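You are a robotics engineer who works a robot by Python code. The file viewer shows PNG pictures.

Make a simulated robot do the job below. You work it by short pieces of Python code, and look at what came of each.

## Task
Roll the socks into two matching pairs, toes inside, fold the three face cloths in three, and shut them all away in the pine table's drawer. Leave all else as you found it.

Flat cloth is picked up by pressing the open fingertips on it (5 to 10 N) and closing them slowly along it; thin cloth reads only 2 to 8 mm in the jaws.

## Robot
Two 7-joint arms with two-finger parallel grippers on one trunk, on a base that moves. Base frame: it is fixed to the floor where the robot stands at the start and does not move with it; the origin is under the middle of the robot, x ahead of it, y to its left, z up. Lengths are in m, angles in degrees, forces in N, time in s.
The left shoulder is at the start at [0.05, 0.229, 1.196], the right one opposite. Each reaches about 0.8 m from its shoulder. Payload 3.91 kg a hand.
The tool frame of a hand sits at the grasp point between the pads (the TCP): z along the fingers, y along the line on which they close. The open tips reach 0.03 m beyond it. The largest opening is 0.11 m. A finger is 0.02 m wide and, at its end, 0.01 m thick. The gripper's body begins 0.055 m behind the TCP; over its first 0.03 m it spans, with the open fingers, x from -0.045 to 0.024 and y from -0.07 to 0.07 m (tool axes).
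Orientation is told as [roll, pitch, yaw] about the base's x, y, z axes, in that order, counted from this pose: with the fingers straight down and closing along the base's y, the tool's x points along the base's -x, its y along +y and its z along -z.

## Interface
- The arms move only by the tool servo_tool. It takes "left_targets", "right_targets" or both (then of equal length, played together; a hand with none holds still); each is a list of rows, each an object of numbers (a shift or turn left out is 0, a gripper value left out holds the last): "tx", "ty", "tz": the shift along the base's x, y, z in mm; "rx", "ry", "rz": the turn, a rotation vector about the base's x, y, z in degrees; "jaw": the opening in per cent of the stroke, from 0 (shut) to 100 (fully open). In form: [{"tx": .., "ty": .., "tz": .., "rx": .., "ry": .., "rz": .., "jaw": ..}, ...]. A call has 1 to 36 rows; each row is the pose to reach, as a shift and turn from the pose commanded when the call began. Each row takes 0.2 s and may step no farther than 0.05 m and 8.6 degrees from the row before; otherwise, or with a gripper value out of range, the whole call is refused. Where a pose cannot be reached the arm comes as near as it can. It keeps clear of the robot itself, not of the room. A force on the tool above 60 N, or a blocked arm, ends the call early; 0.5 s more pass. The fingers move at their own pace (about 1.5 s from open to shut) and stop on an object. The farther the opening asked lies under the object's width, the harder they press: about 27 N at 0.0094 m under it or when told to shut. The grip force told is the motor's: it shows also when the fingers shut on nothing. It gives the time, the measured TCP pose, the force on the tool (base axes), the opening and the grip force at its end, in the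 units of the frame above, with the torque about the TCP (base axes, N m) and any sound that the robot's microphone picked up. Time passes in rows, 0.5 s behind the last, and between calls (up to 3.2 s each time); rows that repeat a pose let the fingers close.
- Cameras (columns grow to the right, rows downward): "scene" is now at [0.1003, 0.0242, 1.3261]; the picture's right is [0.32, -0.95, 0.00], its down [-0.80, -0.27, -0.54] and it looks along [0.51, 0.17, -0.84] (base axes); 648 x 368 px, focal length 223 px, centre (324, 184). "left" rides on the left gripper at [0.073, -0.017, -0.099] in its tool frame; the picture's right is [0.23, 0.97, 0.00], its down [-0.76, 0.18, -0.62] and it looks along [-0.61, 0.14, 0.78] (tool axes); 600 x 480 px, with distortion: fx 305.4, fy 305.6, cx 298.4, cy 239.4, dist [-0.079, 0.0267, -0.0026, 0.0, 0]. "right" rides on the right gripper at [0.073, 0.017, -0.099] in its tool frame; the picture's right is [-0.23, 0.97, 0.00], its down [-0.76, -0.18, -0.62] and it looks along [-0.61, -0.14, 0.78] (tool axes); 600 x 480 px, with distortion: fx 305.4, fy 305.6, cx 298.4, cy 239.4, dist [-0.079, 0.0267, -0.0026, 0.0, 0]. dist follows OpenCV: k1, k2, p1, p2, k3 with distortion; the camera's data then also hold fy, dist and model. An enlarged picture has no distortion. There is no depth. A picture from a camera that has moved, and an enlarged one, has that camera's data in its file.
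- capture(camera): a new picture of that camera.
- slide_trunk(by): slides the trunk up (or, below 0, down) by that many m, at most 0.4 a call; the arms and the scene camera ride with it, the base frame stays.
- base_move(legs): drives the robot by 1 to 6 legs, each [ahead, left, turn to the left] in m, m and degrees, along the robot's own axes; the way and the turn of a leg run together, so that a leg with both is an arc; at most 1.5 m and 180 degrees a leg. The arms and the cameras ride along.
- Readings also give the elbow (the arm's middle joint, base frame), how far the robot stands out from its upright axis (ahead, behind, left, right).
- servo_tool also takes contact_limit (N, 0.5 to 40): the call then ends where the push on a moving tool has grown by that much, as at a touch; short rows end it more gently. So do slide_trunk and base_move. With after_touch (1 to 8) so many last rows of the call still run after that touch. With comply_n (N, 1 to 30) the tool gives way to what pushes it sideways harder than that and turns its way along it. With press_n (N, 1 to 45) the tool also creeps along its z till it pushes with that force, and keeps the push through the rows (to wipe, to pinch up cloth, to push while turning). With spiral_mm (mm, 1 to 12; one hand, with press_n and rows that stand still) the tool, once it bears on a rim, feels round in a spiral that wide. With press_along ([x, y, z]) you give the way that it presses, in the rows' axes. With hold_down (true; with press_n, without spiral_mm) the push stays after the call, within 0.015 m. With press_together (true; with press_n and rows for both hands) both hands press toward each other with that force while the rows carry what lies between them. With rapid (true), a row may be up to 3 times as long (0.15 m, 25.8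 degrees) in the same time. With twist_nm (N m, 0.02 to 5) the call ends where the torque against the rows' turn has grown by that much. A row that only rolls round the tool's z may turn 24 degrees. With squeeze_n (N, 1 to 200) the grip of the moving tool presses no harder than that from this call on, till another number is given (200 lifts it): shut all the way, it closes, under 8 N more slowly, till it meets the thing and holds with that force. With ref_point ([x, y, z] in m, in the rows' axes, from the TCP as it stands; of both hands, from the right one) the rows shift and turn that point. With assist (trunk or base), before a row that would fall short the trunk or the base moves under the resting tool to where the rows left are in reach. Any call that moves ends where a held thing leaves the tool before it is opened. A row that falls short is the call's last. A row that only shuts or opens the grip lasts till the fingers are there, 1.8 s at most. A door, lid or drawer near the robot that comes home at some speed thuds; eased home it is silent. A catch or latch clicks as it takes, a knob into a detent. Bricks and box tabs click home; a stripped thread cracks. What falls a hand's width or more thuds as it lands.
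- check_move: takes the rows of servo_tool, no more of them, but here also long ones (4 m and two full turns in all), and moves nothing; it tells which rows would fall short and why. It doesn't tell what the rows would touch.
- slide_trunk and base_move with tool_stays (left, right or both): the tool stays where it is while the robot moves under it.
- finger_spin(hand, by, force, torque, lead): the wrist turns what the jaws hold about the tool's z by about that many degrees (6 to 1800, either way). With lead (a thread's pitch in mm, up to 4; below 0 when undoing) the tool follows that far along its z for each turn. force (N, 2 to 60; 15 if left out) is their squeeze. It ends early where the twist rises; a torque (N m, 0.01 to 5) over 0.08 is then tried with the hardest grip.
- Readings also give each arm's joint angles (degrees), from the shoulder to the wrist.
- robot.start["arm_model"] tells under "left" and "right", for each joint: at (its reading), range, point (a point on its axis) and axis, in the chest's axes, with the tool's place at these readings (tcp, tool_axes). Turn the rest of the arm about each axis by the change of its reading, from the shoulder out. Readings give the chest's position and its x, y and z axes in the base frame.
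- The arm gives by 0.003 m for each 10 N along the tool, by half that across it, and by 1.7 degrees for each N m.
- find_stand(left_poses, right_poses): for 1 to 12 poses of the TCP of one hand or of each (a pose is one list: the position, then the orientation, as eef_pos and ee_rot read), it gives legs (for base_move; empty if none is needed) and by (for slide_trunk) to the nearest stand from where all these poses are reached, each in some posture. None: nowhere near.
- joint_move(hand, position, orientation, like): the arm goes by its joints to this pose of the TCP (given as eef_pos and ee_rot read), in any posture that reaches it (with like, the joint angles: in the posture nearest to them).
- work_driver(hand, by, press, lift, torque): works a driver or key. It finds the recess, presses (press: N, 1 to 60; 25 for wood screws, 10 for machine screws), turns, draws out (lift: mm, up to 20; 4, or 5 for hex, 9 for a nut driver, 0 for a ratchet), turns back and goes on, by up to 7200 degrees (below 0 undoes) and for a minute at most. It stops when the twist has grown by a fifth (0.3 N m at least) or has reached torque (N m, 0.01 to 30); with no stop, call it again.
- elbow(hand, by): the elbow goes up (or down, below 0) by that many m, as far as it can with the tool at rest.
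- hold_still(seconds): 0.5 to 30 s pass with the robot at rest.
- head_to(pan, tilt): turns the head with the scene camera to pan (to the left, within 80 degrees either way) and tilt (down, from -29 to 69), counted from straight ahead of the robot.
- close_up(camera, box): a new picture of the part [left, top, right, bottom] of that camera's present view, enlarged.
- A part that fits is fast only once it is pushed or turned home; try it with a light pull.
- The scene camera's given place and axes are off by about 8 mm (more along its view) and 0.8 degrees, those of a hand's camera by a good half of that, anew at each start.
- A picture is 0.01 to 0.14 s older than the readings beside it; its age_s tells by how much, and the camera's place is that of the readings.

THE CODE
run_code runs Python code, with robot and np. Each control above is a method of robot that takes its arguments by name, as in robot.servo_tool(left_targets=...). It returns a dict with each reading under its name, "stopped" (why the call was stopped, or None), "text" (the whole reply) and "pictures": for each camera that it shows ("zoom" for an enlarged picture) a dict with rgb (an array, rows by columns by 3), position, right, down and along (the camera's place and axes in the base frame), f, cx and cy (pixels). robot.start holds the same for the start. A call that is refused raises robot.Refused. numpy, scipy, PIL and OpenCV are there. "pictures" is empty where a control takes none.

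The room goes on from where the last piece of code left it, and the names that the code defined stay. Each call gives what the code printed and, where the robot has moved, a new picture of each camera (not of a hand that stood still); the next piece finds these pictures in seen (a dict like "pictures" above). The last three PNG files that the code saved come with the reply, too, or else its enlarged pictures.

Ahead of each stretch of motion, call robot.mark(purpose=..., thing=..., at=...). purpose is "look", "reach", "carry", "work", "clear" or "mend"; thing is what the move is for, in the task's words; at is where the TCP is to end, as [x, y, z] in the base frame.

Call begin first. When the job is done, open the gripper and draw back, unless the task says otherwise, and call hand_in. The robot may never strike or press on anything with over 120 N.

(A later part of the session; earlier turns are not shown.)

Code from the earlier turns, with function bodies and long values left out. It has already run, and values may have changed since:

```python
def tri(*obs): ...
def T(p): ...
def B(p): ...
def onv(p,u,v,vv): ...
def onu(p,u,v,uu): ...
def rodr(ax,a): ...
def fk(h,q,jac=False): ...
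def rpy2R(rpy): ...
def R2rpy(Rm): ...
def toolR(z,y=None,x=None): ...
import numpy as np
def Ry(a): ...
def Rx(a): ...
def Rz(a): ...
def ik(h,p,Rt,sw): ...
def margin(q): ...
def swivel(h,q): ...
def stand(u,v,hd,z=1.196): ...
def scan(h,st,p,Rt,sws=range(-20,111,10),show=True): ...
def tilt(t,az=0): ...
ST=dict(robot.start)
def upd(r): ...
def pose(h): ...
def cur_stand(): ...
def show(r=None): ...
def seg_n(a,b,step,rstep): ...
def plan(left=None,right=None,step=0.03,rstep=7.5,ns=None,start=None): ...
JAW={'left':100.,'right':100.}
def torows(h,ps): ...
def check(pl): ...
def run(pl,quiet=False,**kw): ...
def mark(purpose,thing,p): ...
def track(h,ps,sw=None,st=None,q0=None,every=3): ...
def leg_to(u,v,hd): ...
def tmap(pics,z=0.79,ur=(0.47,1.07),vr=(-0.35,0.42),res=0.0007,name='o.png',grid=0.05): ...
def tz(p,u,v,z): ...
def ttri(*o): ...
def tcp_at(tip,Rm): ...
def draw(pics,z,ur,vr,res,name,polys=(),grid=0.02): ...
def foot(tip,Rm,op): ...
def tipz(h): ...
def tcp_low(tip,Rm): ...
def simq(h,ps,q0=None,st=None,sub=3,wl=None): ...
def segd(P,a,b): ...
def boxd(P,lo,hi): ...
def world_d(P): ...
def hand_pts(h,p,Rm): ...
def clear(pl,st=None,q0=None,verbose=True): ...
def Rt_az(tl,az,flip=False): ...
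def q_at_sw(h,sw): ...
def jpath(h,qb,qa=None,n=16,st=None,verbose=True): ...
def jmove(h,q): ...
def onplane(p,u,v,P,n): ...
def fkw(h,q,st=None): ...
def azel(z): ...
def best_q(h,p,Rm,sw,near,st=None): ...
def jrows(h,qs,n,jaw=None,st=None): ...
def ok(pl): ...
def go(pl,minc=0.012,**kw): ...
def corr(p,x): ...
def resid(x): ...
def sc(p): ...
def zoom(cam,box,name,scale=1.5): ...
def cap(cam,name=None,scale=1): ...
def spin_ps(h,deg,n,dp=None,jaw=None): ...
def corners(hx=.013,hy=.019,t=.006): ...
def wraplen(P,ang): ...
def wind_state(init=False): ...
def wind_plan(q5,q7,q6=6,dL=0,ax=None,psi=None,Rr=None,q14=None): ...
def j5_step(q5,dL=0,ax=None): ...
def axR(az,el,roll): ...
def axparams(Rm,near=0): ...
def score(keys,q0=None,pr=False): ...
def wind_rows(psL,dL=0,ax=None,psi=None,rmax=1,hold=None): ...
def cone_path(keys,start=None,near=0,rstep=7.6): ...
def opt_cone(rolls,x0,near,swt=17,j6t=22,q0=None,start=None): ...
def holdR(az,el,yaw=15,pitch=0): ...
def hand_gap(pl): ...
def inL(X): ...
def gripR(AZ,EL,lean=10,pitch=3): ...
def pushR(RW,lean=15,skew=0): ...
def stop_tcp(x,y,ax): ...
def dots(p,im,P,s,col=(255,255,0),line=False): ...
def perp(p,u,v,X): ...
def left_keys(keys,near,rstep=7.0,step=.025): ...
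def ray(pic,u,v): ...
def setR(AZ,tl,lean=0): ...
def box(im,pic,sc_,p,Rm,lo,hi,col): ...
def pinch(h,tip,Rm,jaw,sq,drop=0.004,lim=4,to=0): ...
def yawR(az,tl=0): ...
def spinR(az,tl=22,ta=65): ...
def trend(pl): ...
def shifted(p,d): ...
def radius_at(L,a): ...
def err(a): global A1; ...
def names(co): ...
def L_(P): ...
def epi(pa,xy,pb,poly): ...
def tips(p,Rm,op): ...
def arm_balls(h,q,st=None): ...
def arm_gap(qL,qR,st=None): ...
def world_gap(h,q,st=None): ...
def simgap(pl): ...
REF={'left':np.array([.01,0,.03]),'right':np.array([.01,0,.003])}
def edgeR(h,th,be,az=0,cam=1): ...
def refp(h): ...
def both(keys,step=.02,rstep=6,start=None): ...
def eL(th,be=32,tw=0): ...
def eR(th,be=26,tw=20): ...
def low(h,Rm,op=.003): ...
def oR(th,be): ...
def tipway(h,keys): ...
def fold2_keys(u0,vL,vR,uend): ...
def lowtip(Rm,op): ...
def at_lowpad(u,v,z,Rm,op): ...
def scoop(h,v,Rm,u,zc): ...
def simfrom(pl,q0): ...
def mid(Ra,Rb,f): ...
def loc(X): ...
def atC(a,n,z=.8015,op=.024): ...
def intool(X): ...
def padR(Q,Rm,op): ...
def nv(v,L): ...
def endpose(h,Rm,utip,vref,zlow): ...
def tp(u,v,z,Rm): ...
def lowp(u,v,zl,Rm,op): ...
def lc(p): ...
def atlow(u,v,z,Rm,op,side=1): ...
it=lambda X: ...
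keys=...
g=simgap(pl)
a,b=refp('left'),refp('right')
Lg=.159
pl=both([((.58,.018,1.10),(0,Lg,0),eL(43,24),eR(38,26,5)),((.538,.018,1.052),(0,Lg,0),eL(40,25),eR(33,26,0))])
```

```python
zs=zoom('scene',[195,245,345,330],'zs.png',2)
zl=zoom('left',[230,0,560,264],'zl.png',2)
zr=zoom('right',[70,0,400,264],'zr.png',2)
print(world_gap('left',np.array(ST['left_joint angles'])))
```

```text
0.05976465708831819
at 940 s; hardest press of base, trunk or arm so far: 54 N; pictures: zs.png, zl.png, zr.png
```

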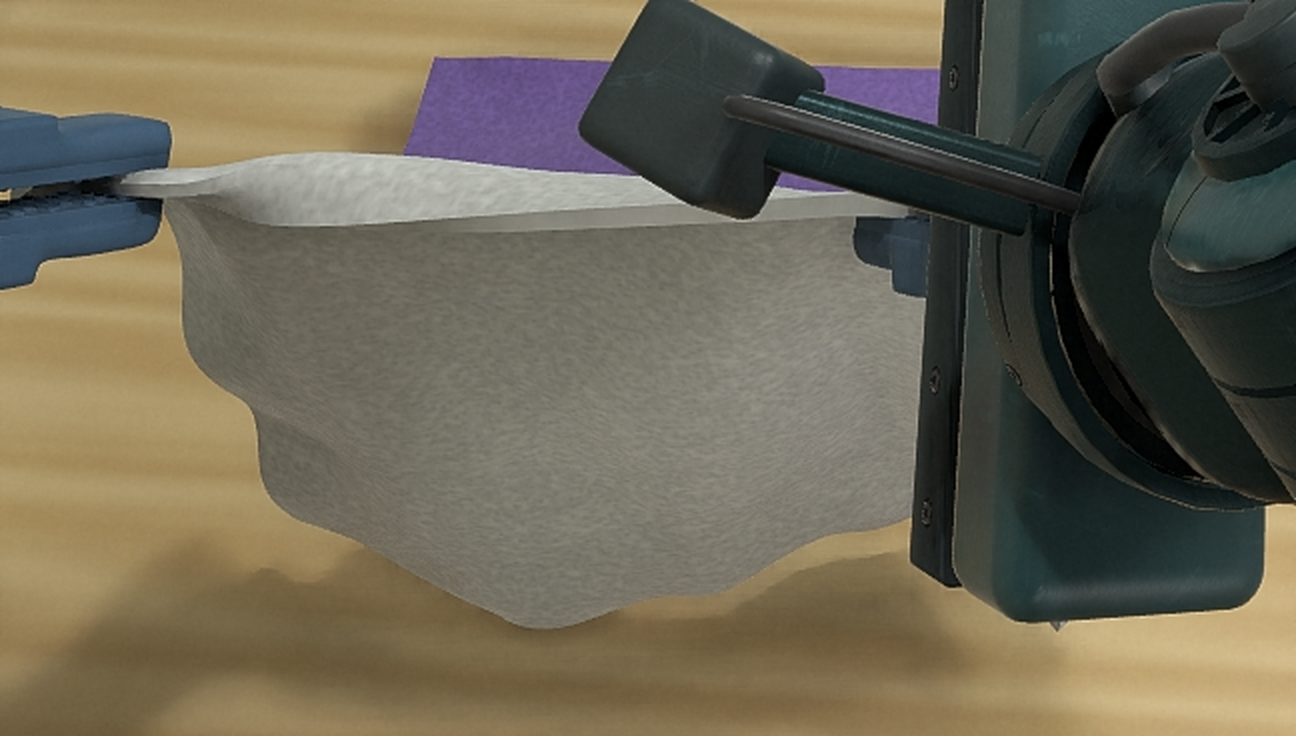

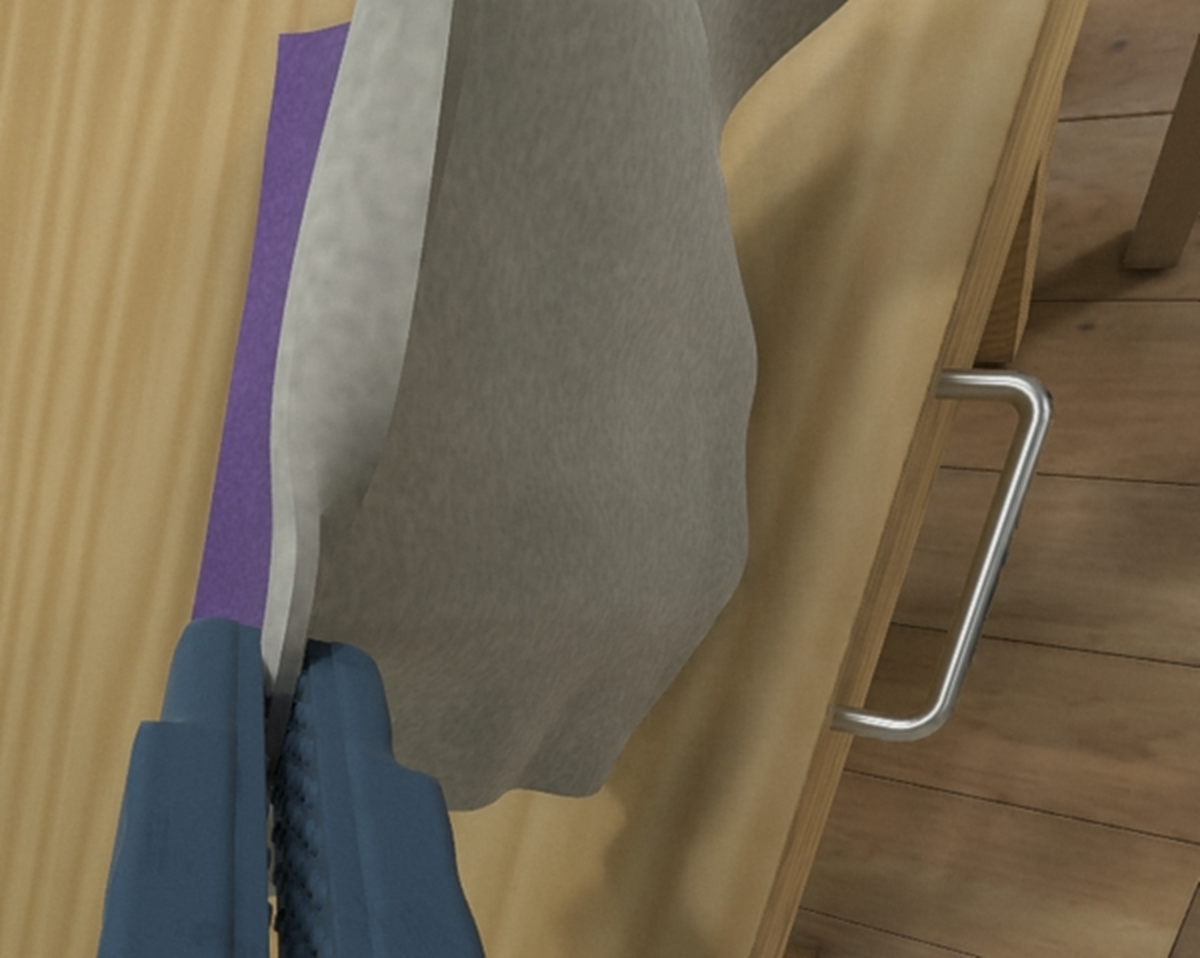

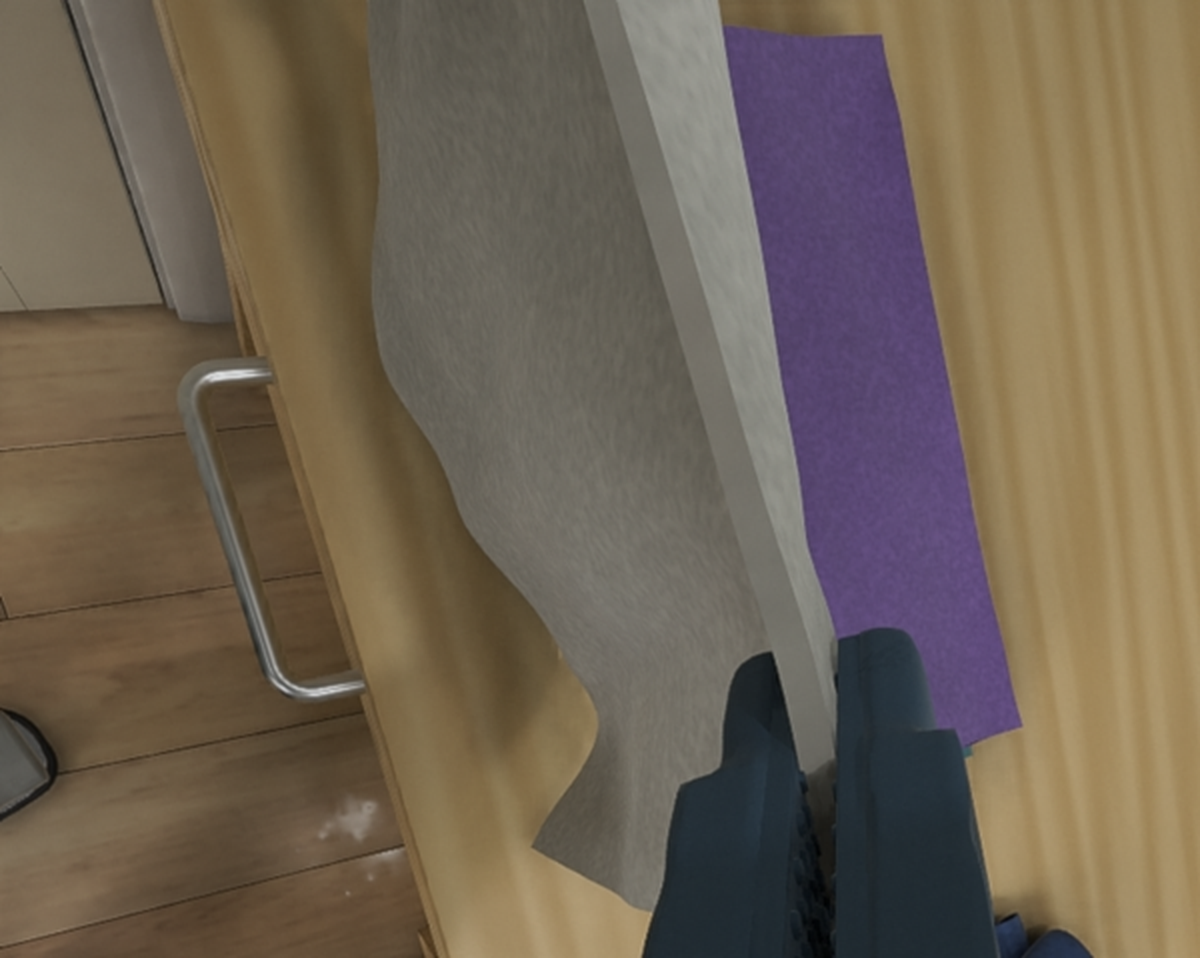

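```python
print(REF, Lg, JAW)
print(pose('left'),pose('right'))
```

```text
{'left': array([0.01 , 0.   , 0.028]), 'right': array([0.01 , 0.   , 0.028])} 0.159 {'left': np.float64(0.0), 'right': np.float64(0.0)}
(array([0.5246, 0.1186, 1.0683]), array([[-0.2709, -0.7658,  0.5833],
       [-0.9088,  0.0037, -0.4172],
       [ 0.3173, -0.6431, -0.6969]])) (array([ 0.527 , -0.0827,  1.0688]), array([[-0.2373,  0.8411,  0.486 ],
       [ 0.8983, -0.0004,  0.4394],
       [ 0.3697,  0.5409, -0.7555]]))
at 940 s; hardest press of base, trunk or arm so far: 54 N; pictures: none, as the robot has not moved
```

```python
ps=zoom('scene',[200,60,480,300],'s.png',1.5)
pl_=cap('left','l.png',1.3); pr_=cap('right','r.png',1.3)
```

```text
at 941 s; hardest press of base, trunk or arm so far: 54 N; pictures: s.png, l.png, r.png
```

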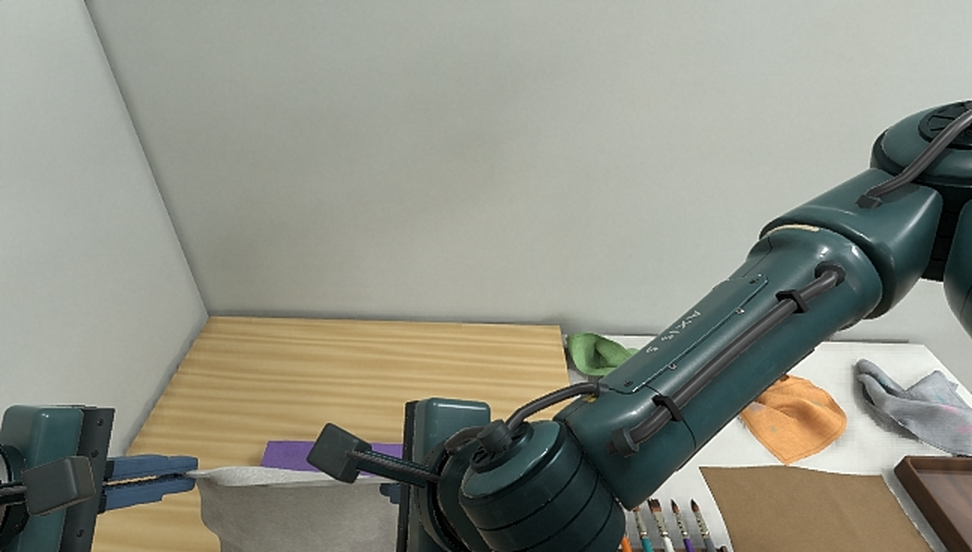

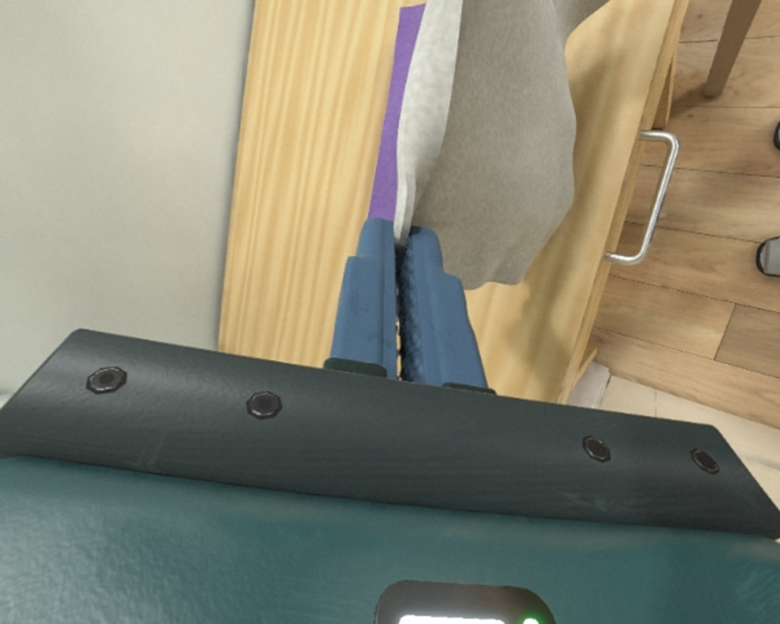

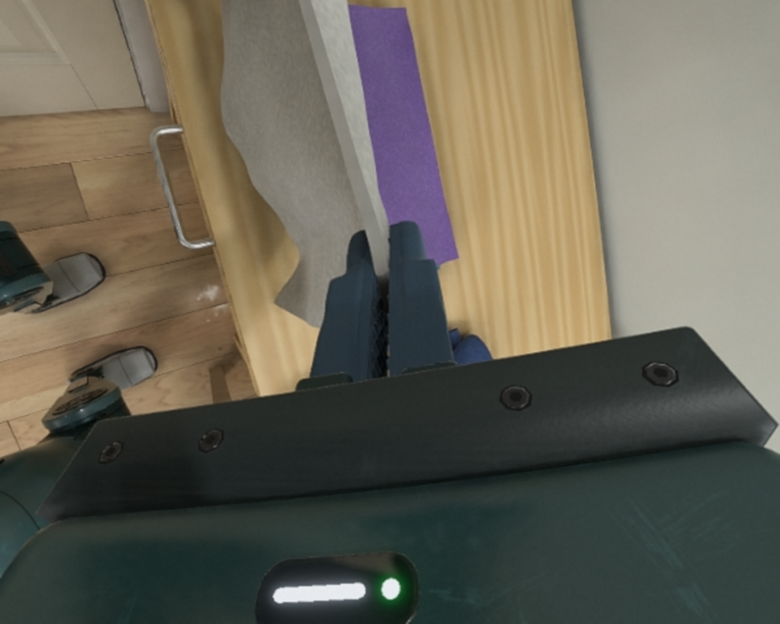

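```python
a,b=refp('left'),refp('right'); print(a,b)
w=np.array([0,Lg,0])
pl=both([((.545,.018,1.036),w,eL(40,24),eR(34,26,0)),((.592,.018,1.008),w,eL(40,23),eR(36,26,3))],step=.014)
hand_gap(pl); simgap(pl)
r=go(pl)
ps=zoom('scene',[160,190,440,368],'s.png',1.5)
pl_=cap('left','l.png',1.3); pr_=cap('right','r.png',1.3)
```

```text
[0.5382 0.0978 1.052 ] [ 0.5382 -0.0614  1.0513]
hand gap 0.09 5
  left clear (0.063, 'fore', 'lever', 0) margin 5 err 0.000 end q [  3  19  -1 128  44 -87  94] E [0.22 0.21 0.99]
  right clear (0.206, 'body', 'table', 5) margin 5 err 0.000 end q [  92   28 -118  130   26  -65 -141] E [ 0.58 -0.43  1.28]
  arm gap 0.079 at 5
  left clear (0.063, 'fore', 'lever', 0) margin 5 err 0.000 end q [  3  19  -1 128  44 -87  94] E [0.22 0.21 0.99]
  right clear (0.206, 'body', 'table', 5) margin 5 err 0.000 end q [  92   28 -118  130   26  -65 -141] E [ 0.58 -0.43  1.28]
6 rows; every row is in reach
left p [0.5783 0.1168 1.0245] z [ 0.59 -0.4  -0.7 ] x [-0.26 -0.92  0.31] open 0.0043 grip 16.3 F [-0.2 -1.6 -1. ] q [  3  19  -1 128  44 -87  93] E [0.22  0.208 0.986] sw 20
right p [ 0.5793 -0.0836  1.0246] z [ 0.53  0.44 -0.73] x [-0.22  0.9   0.38] open 0.0034 grip 13.0 F [-1.8  1.5 -1.3] q [  92   28 -118  130   26  -65 -141] E [ 0.581 -0.425  1.278] sw 104
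t 942.5 chest [ 0.1909 -0.1306  1.2779] hd [0.2177, -0.0772, 25.6] out [0.45, 0.3, 0.39, 0.42]
  > left joints allow a turn about the tool's z of: [310.0, -70.0]
  > right joints allow a turn about the tool's z of: [300.0, -70.0]
  > hardest press of base, trunk or arm so far: 54 N
  > stops so far: 1
at 943 s; hardest press of base, trunk or arm so far: 54 N; pictures: scene, right, left, s.png, l.png, r.png
```

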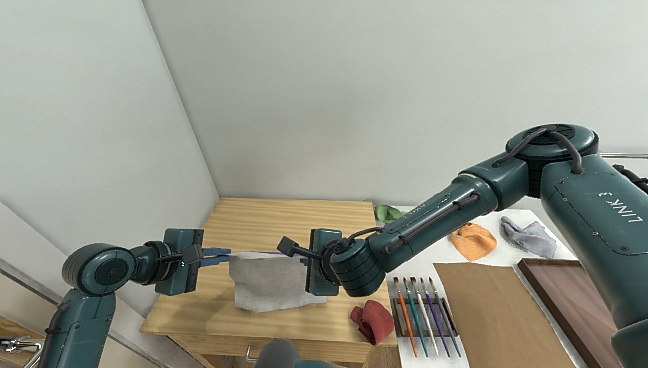

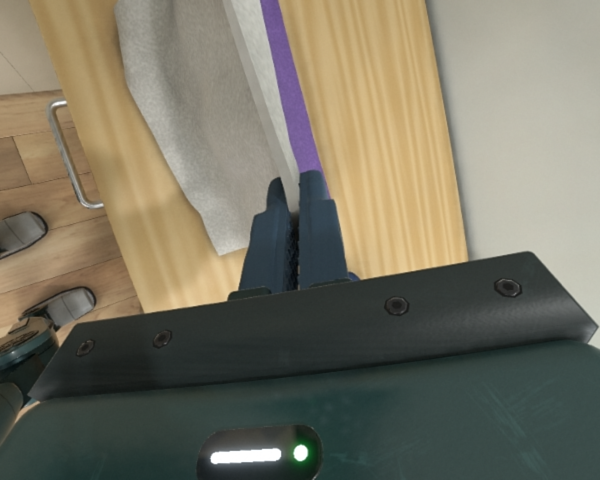

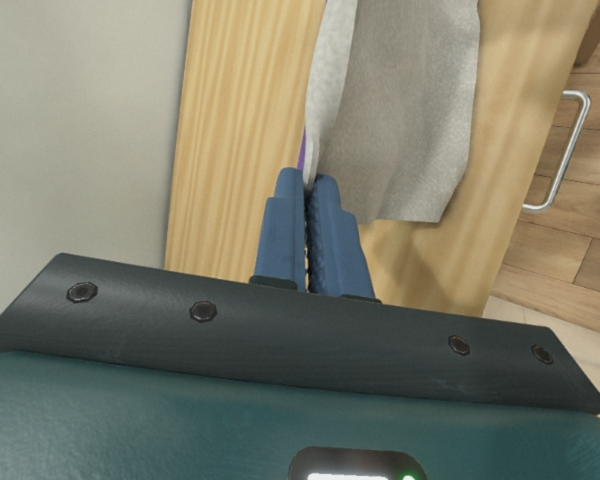

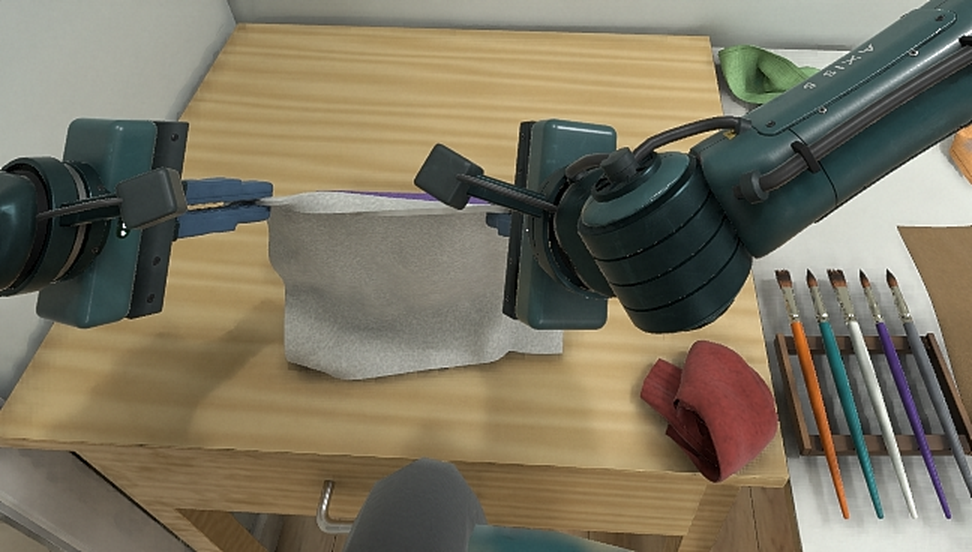

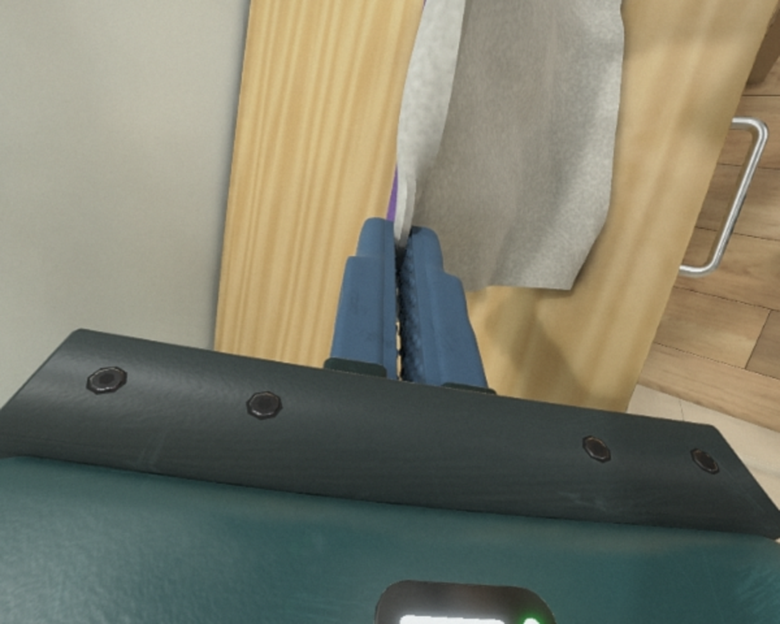

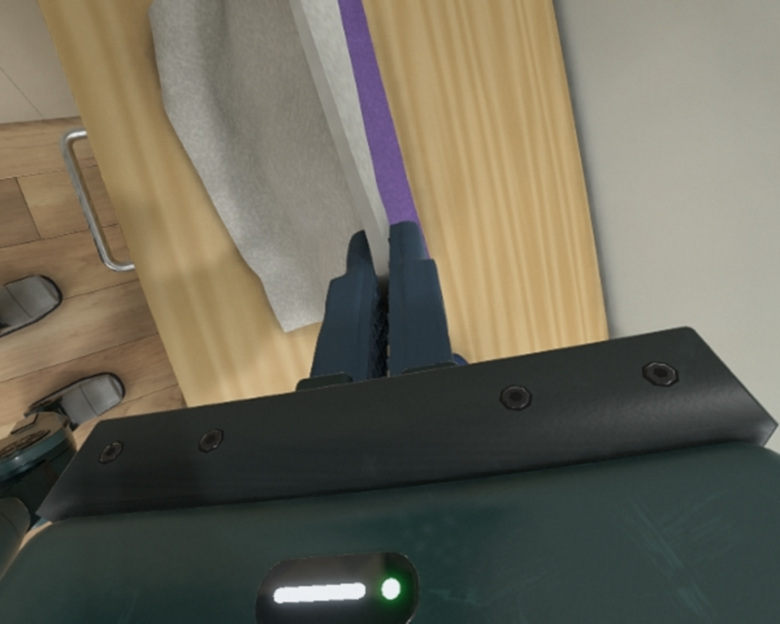

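```python
for xy in [(288,361),(345,379),(420,371),(490,361),(562,354)]:
    print(np.round(tz(ps,xy[0]/1.5,xy[1]/1.5,.803),3))
for xy in [(573,289),(607,210),(622,60)]:
    print('L',np.round(tz(lc(pl_),xy[0]/1.3,xy[1]/1.3,.803),3))
for xy in [(285,331),(255,270),(165,120),(150,20)]:
    print('R',np.round(tz(pr_,xy[0]/1.3,xy[1]/1.3,.803),3))
```

```text
[0.56  0.127 0.803]
[0.547 0.073 0.803]
[0.556 0.009 0.803]
[ 0.567 -0.051  0.803]
[ 0.576 -0.115  0.803]
L [0.56  0.116 0.803]
L [0.554 0.055 0.803]
L [ 0.575 -0.047  0.803]
R [ 0.589 -0.121  0.803]
R [ 0.58  -0.066  0.803]
R [0.55  0.055 0.803]
R [0.561 0.125 0.803]
at 943 s; hardest press of base, trunk or arm so far: 54 N; pictures: none, as the robot has not moved
```

```python
w2=nv(np.array([0.005,1,0.01]),Lg)
pl=both([((.622,.018,.977),w2,eL(40,22),eR(37,25,5)),((.652,.018,.958),w2,eL(38,21),eR(37,24,7))],step=.014)
hand_gap(pl); simgap(pl)
r=go(pl)
ps=zoom('scene',[160,190,440,368],'s.png',1.5)
pl_=cap('left','l.png',1.3); pr_=cap('right','r.png',1.3)
```

```text
hand gap 0.08 6
  left clear (0.065, 'fore', 'lever', 0) margin 18 err 0.000 end q [ 10  16  -7 112  38 -81  90] E [0.26 0.2  0.99]
  right clear (0.156, 'body', 'table', 6) margin 15 err 0.000 end q [  86   27 -120  116   22  -56 -141] E [ 0.58 -0.42  1.25]
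  arm gap 0.069 at 6
  left clear (0.065, 'fore', 'lever', 0) margin 18 err 0.000 end q [ 10  16  -7 112  38 -81  90] E [0.26 0.2  0.99]
  right clear (0.156, 'body', 'table', 6) margin 15 err 0.000 end q [  86   27 -120  116   22  -56 -141] E [ 0.58 -0.42  1.25]
7 rows; every row is in reach
left p [0.6385 0.1174 0.976 ] z [ 0.58 -0.36 -0.73] x [-0.22 -0.93  0.28] open 0.0043 grip 16.5 F [-0.4 -2.  -0.9] q [ 10  16  -7 112  38 -80  90] E [0.258 0.197 0.987] sw 18
right p [ 0.6386 -0.0815  0.9734] z [ 0.55  0.41 -0.73] x [-0.15  0.91  0.4 ] open 0.0034 grip 13.4 F [-1.6  1.8 -1.3] q [  86   27 -120  116   22  -56 -141] E [ 0.58  -0.422  1.25 ] sw 106
t 945.5 chest [ 0.1911 -0.1305  1.2779] hd [0.2177, -0.0772, 25.6] out [0.51, 0.3, 0.37, 0.42]
  > left joints allow a turn about the tool's z of: [360.0, -60.0]
  > right joints allow a turn about the tool's z of: [290.0, -70.0]
  > hardest press of base, trunk or arm so far: 54 N
  > stops so far: 1
at 946 s; hardest press of base, trunk or arm so far: 54 N; pictures: scene, right, left, s.png, l.png, r.png
```

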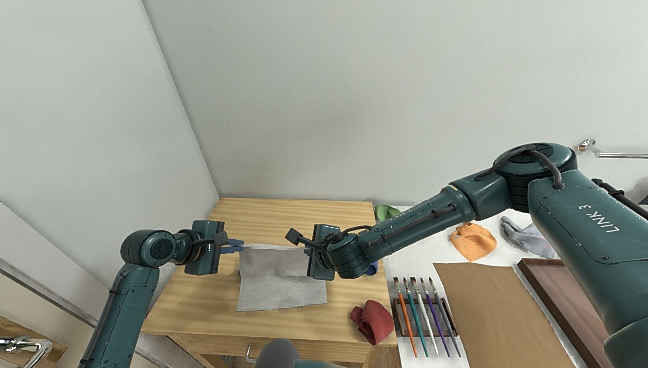

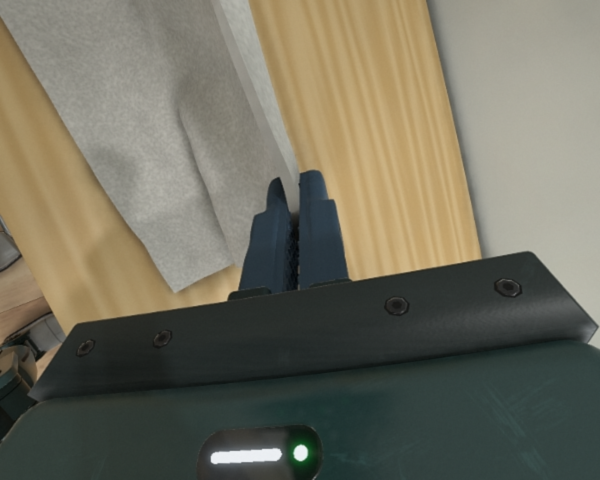

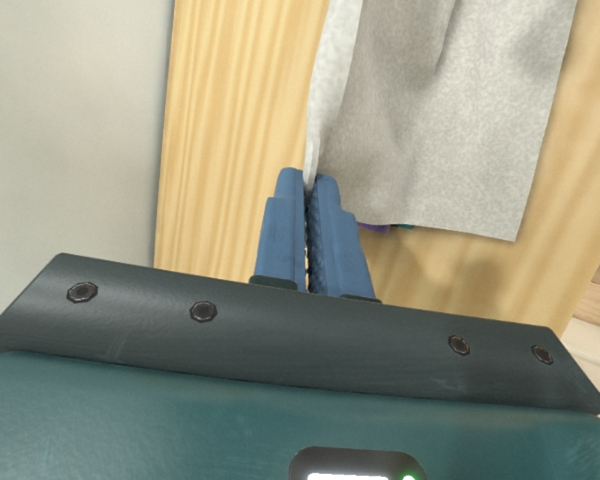

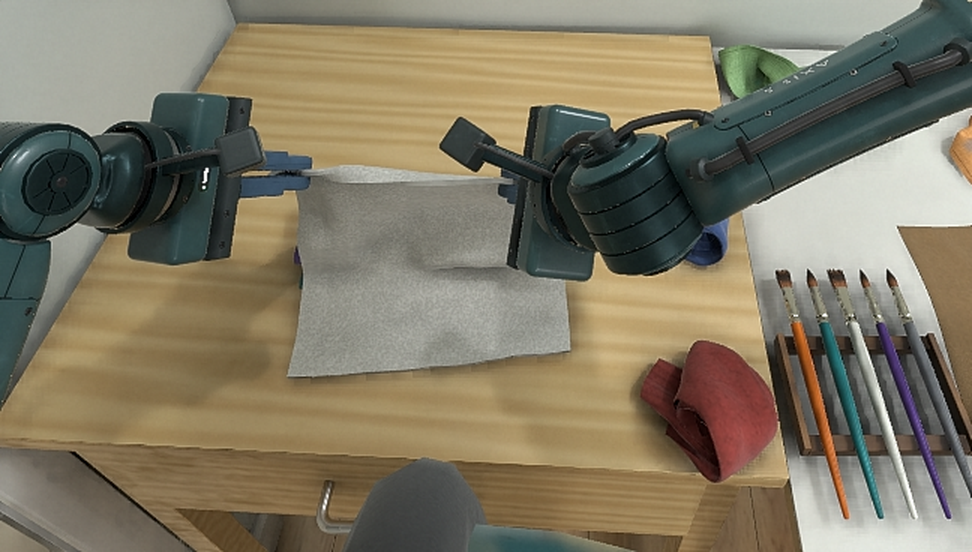

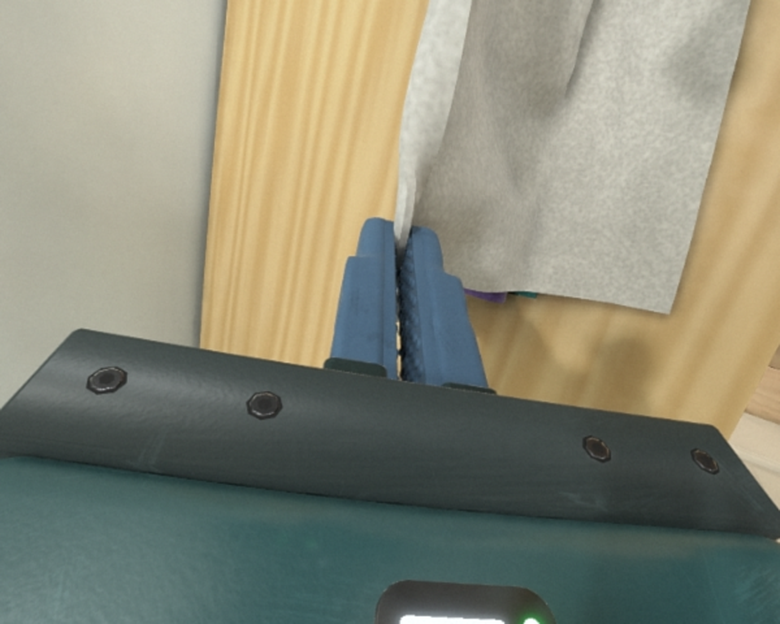

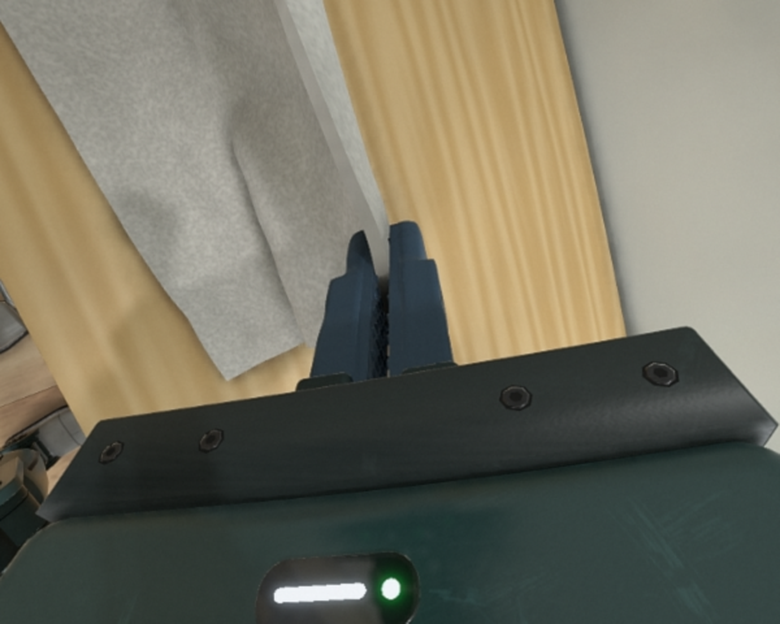

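```python
w3=nv(np.array([-0.004,Lg,0.0]),Lg)
pl=both([((.718,.020,.953),w3,eL(38,20),eR(37,23,9))],step=.012)
hand_gap(pl); simgap(pl)
r=go(pl)
ps=zoom('scene',[160,190,440,368],'s.png',1.5)
pl_=cap('left','l.png',1.3); pr_=cap('right','r.png',1.3)
```

```text
hand gap 0.077 5
  left clear (0.067, 'upper', 'lever', 0) margin 35 err 0.000 end q [ 21  13 -10  97  36 -77  88] E [0.31 0.19 1.  ]
  right clear (0.153, 'body', 'table', 5) margin 26 err 0.000 end q [  88   26 -120  103   30  -46 -146] E [ 0.58 -0.41  1.26]
  arm gap 0.065 at 5
  left clear (0.067, 'upper', 'lever', 0) margin 35 err 0.000 end q [ 21  13 -10  97  36 -77  88] E [0.31 0.19 1.  ]
  right clear (0.153, 'body', 'table', 5) margin 26 err 0.000 end q [  88   26 -120  103   30  -46 -146] E [ 0.58 -0.41  1.26]
6 rows; every row is in reach
left p [0.7013 0.1181 0.971 ] z [ 0.58 -0.34 -0.74] x [-0.21 -0.94  0.27] open 0.0043 grip 16.4 F [-0.3 -2.2 -0.9] q [ 21  12 -10  97  35 -78  88] E [0.313 0.189 1.001] sw 16
right p [ 0.7049 -0.0789  0.9703] z [ 0.55  0.39 -0.74] x [-0.1   0.91  0.4 ] open 0.0034 grip 13.4 F [-1.9  2.  -1.5] q [  88   25 -120  103   30  -46 -146] E [ 0.583 -0.412  1.261] sw 110
t 947.7 chest [ 0.1909 -0.1304  1.2779] hd [0.2177, -0.0772, 25.6] out [0.58, 0.3, 0.35, 0.41]
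  > left joints allow a turn about the tool's z of: [360.0, -80.0]
  > right joints allow a turn about the tool's z of: [310.0, -60.0]
  > hardest press of base, trunk or arm so far: 54 N
  > stops so far: 1
at 948 s; hardest press of base, trunk or arm so far: 54 N; pictures: scene, right, left, s.png, l.png, r.png
```

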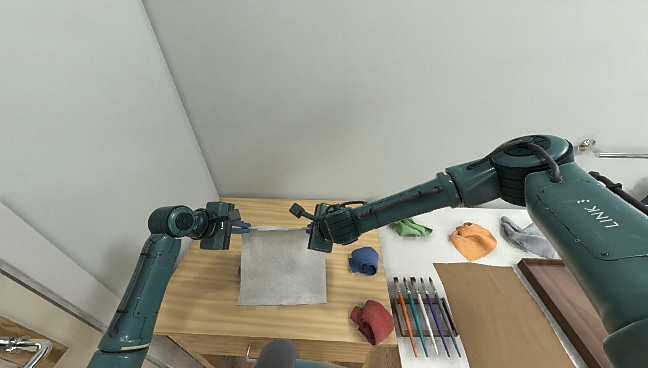

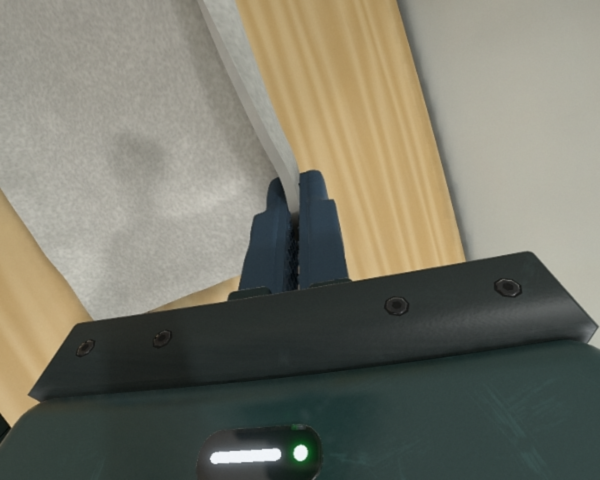

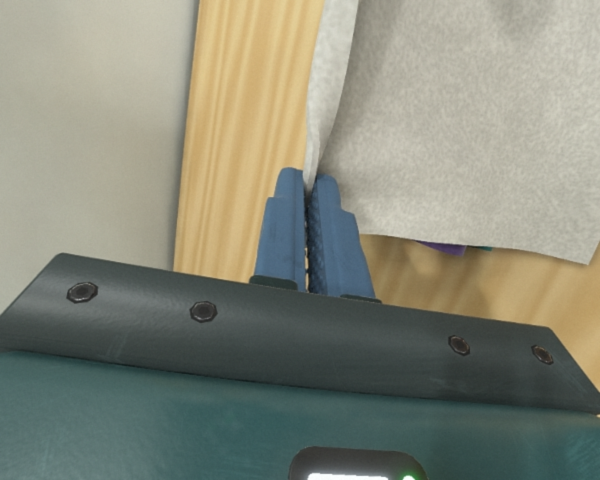

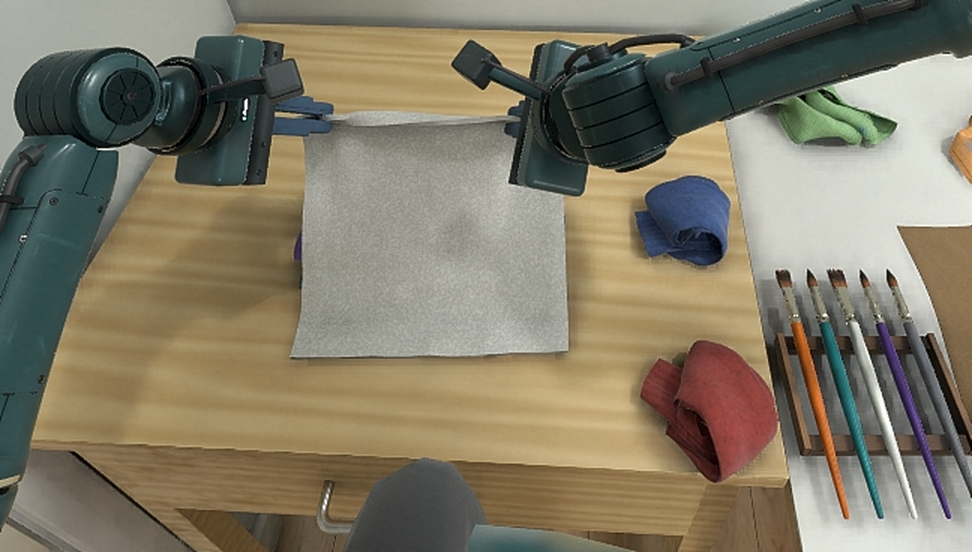

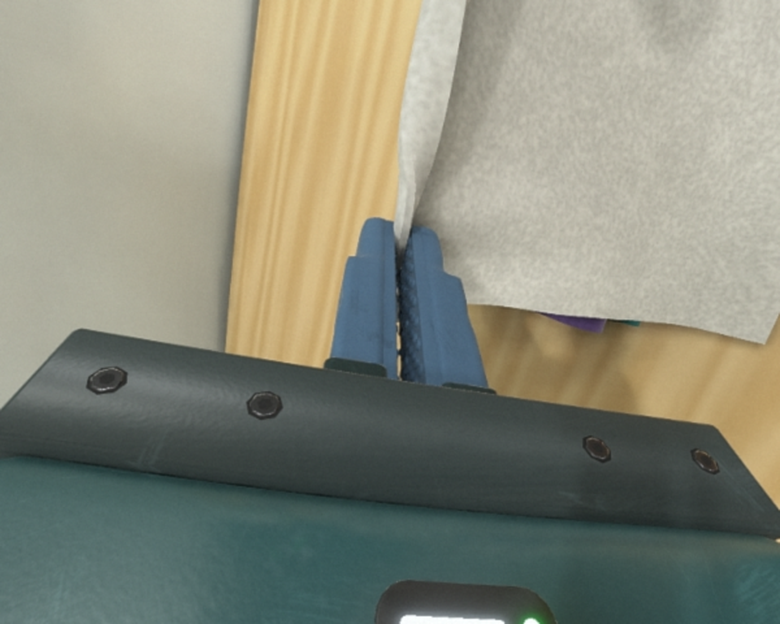

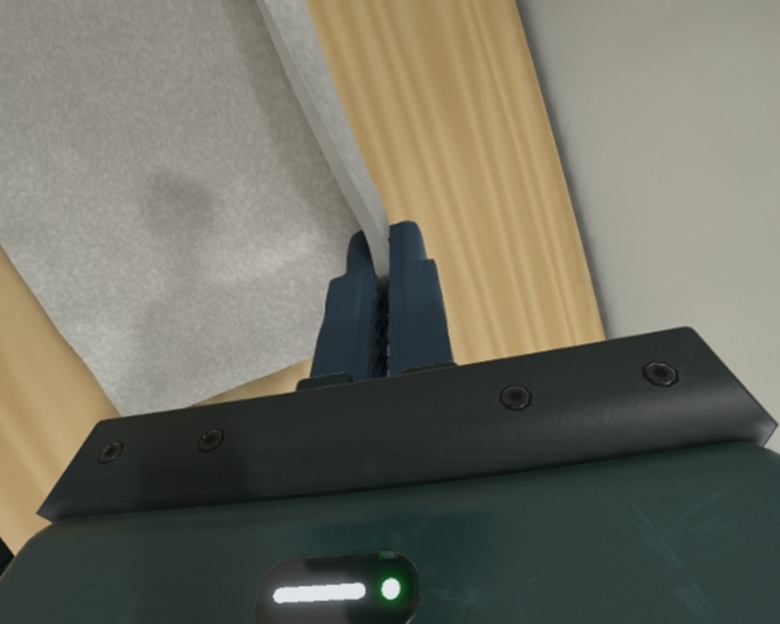

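```python
for xy in [(291,357),(430,356),(568,351)]:
    print(np.round(tz(ps,xy[0]/1.5,xy[1]/1.5,.803),3))
w4=nv(np.array([-0.010,Lg,0.0]),Lg)
RLf,RRf=eL(30,20),eR(30,22,12)
for h,Rm in (('left',RLf),('right',RRf)): print(h,(Rm@REF[h])[2]-lowtip(Rm,.004)[2])
pl=both([((.722,.020,.925),w4,eL(38,20),eR(37,23,9)),((.712,.020,.893),w4,eL(36,20),eR(35,23,10)),((.696,.020,.870),w4,eL(33,20),eR(33,22,11)),((.684,.020,.856),w4,RLf,RRf)],step=.014)
hand_gap(pl); simgap(pl)
```

```text
[0.563 0.126 0.803]
[0.569 0.003 0.803]
[ 0.579 -0.12   0.803]
left 0.01355155801721922
right 0.015091116388100515
hand gap 0.074 10
  left clear (0.071, 'body', 'table', 10) margin 35 err 0.000 end q [ 14  13 -11  90  35 -73  84] E [0.28 0.18 0.99]
  right clear (0.069, 'body', 'table', 10) margin 26 err 0.000 end q [  76   22 -121   95   26  -42 -141] E [ 0.58 -0.4   1.2 ]
  arm gap 0.064 at 0
at 948 s; hardest press of base, trunk or arm so far: 54 N; pictures: none, as the robot has not moved
```

```python
pl=both([((.722,.020,.925),w4,eL(38,20),eR(37,23,9)),((.712,.020,.893),w4,eL(36,20),eR(35,23,10)),((.697,.020,.872),w4,eL(33,20),eR(33,22,11)),((.686,.020,.861),w4,RLf,RRf)],step=.014)
r=go(pl)
print(tipz('left'),tipz('right'))
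ps=zoom('scene',[160,190,440,368],'s.png',1.5)
pl_=cap('left','l.png',1.3); pr_=cap('right','r.png',1.3)
```

```text
left clear (0.074, 'upper', 'lever', 0) margin 35 err 0.000 end q [ 15  13 -11  91  35 -73  85] E [0.28 0.18 0.99]
  right clear (0.074, 'body', 'table', 9) margin 26 err 0.000 end q [  77   22 -121   95   27  -42 -142] E [ 0.58 -0.4   1.2 ]
10 rows; every row is in reach
left p [0.6699 0.119  0.8807] z [ 0.47 -0.34 -0.81] x [-0.17 -0.94  0.29] open 0.0043 grip 16.3 F [-0.2 -2.7 -0.7] q [ 14  12 -11  90  35 -73  84] E [0.283 0.182 0.989] sw 17
right p [ 0.6774 -0.0786  0.8787] z [ 0.46  0.38 -0.8 ] x [-0.01  0.91  0.42] open 0.0034 grip 13.7 F [-1.6  2.7 -1.4] q [  77   22 -121   95   26  -42 -141] E [ 0.577 -0.397  1.203] sw 107
t 950.4 chest [ 0.1909 -0.1304  1.2779] hd [0.2177, -0.0772, 25.6] out [0.55, 0.3, 0.35, 0.4]
  > left joints allow a turn about the tool's z of: [360.0, -80.0]
  > right joints allow a turn about the tool's z of: [280.0, -60.0]
  > hardest press of base, trunk or arm so far: 54 N
  > stops so far: 1
0.8472617325173338 0.8454830725255745
at 951 s; hardest press of base, trunk or arm so far: 54 N; pictures: scene, right, left, s.png, l.png, r.png
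```

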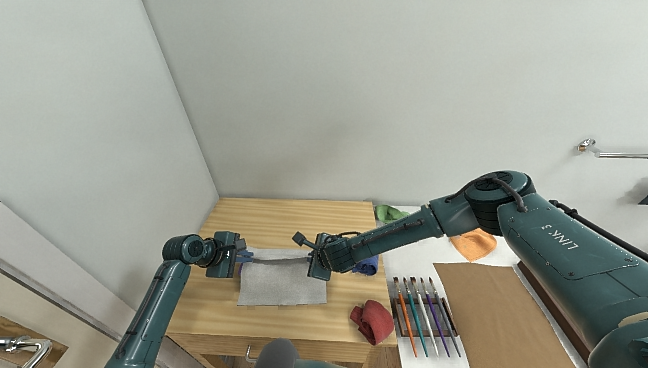

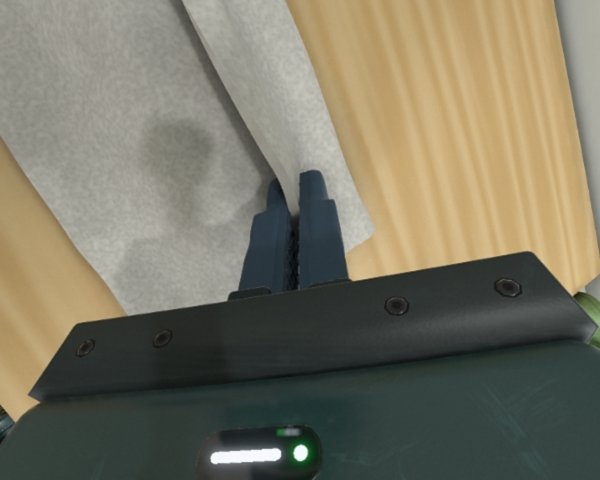

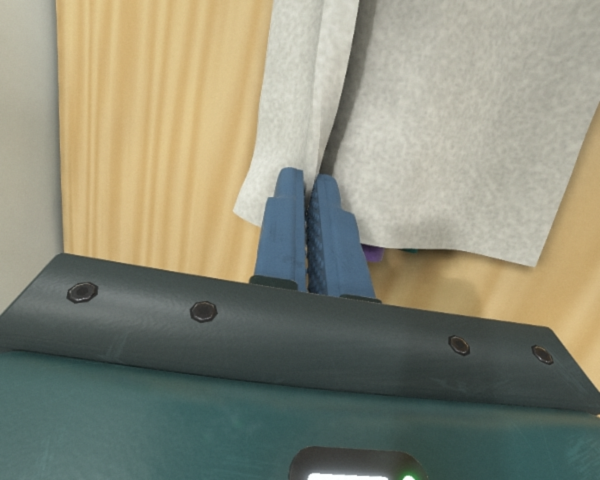

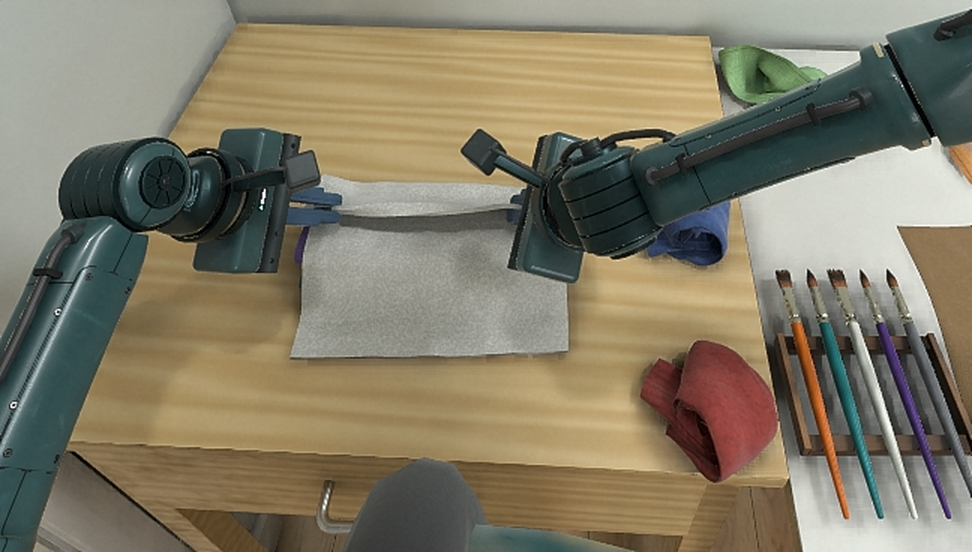

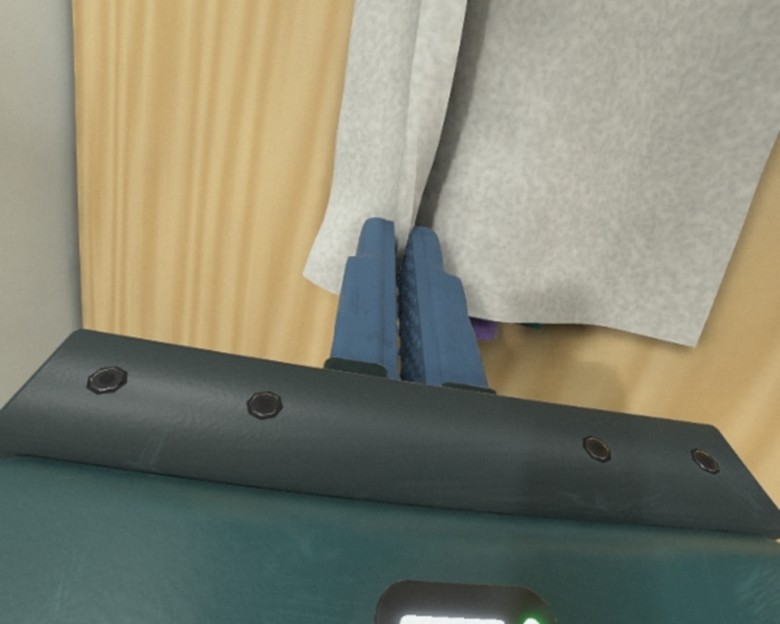

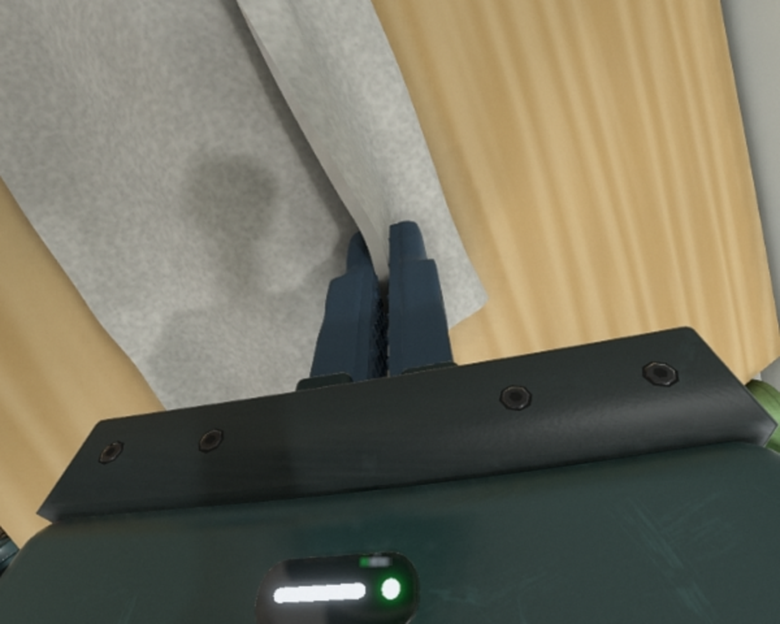

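```python
for z in (.835,.845):
    print(z,[np.round(tz(ps,x/1.5,y/1.5,z),3) for x,y in [(323,175),(360,182),(440,183),(510,187)]])
    print('L',[np.round(tz(lc(pl_),x/1.3,y/1.3,z),3) for x,y in [(303,274),(335,180),(355,5)]])
    print('R',[np.round(tz(pr_,x/1.3,y/1.3,z),3) for x,y in [(487,301),(440,190),(372,3)]])
print(ttri((ps,323/1.5,175/1.5),(lc(pl_),303/1.3,274/1.3)))
print(epi(lc(pl_),(355/1.3,5/1.3),pr_,[(440/1.3,190/1.3),(372/1.3,3/1.3),(350/1.3,-60/1.3)]))
print('free edge',[np.round(tz(ps,x/1.5,y/1.5,.865),3) for x,y in [(345,214),(400,216),(470,212),(505,208)]])
print(refp('left'),refp('right'))
```

```text
0.835 [array([0.731, 0.143, 0.835]), array([0.725, 0.102, 0.835]), array([0.727, 0.019, 0.835]), array([ 0.725, -0.055,  0.835])]
L [array([0.741, 0.135, 0.835]), array([0.732, 0.088, 0.835]), array([0.737, 0.017, 0.835])]
R [array([ 0.734, -0.11 ,  0.835]), array([ 0.732, -0.055,  0.835]), array([0.734, 0.025, 0.835])]
0.845 [array([0.724, 0.139, 0.845]), array([0.718, 0.098, 0.845]), array([0.72 , 0.016, 0.845]), array([ 0.718, -0.056,  0.845])]
L [array([0.734, 0.132, 0.845]), array([0.725, 0.087, 0.845]), array([0.73 , 0.021, 0.845])]
R [array([ 0.729, -0.106,  0.845]), array([ 0.726, -0.055,  0.845]), array([0.728, 0.02 , 0.845])]
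(array([0.6717, 0.1042, 0.9269]), np.float64(0.004))
(array([0.7226, 0.026 , 0.8562]), np.float64(0.0))
free edge [array([0.668, 0.096, 0.865]), array([0.668, 0.043, 0.865]), array([ 0.675, -0.023,  0.865]), array([ 0.681, -0.055,  0.865])]
[0.6814 0.1001 0.8608] [ 0.6903 -0.059   0.8605]
at 951 s; hardest press of base, trunk or arm so far: 54 N; pictures: none, as the robot has not moved
```

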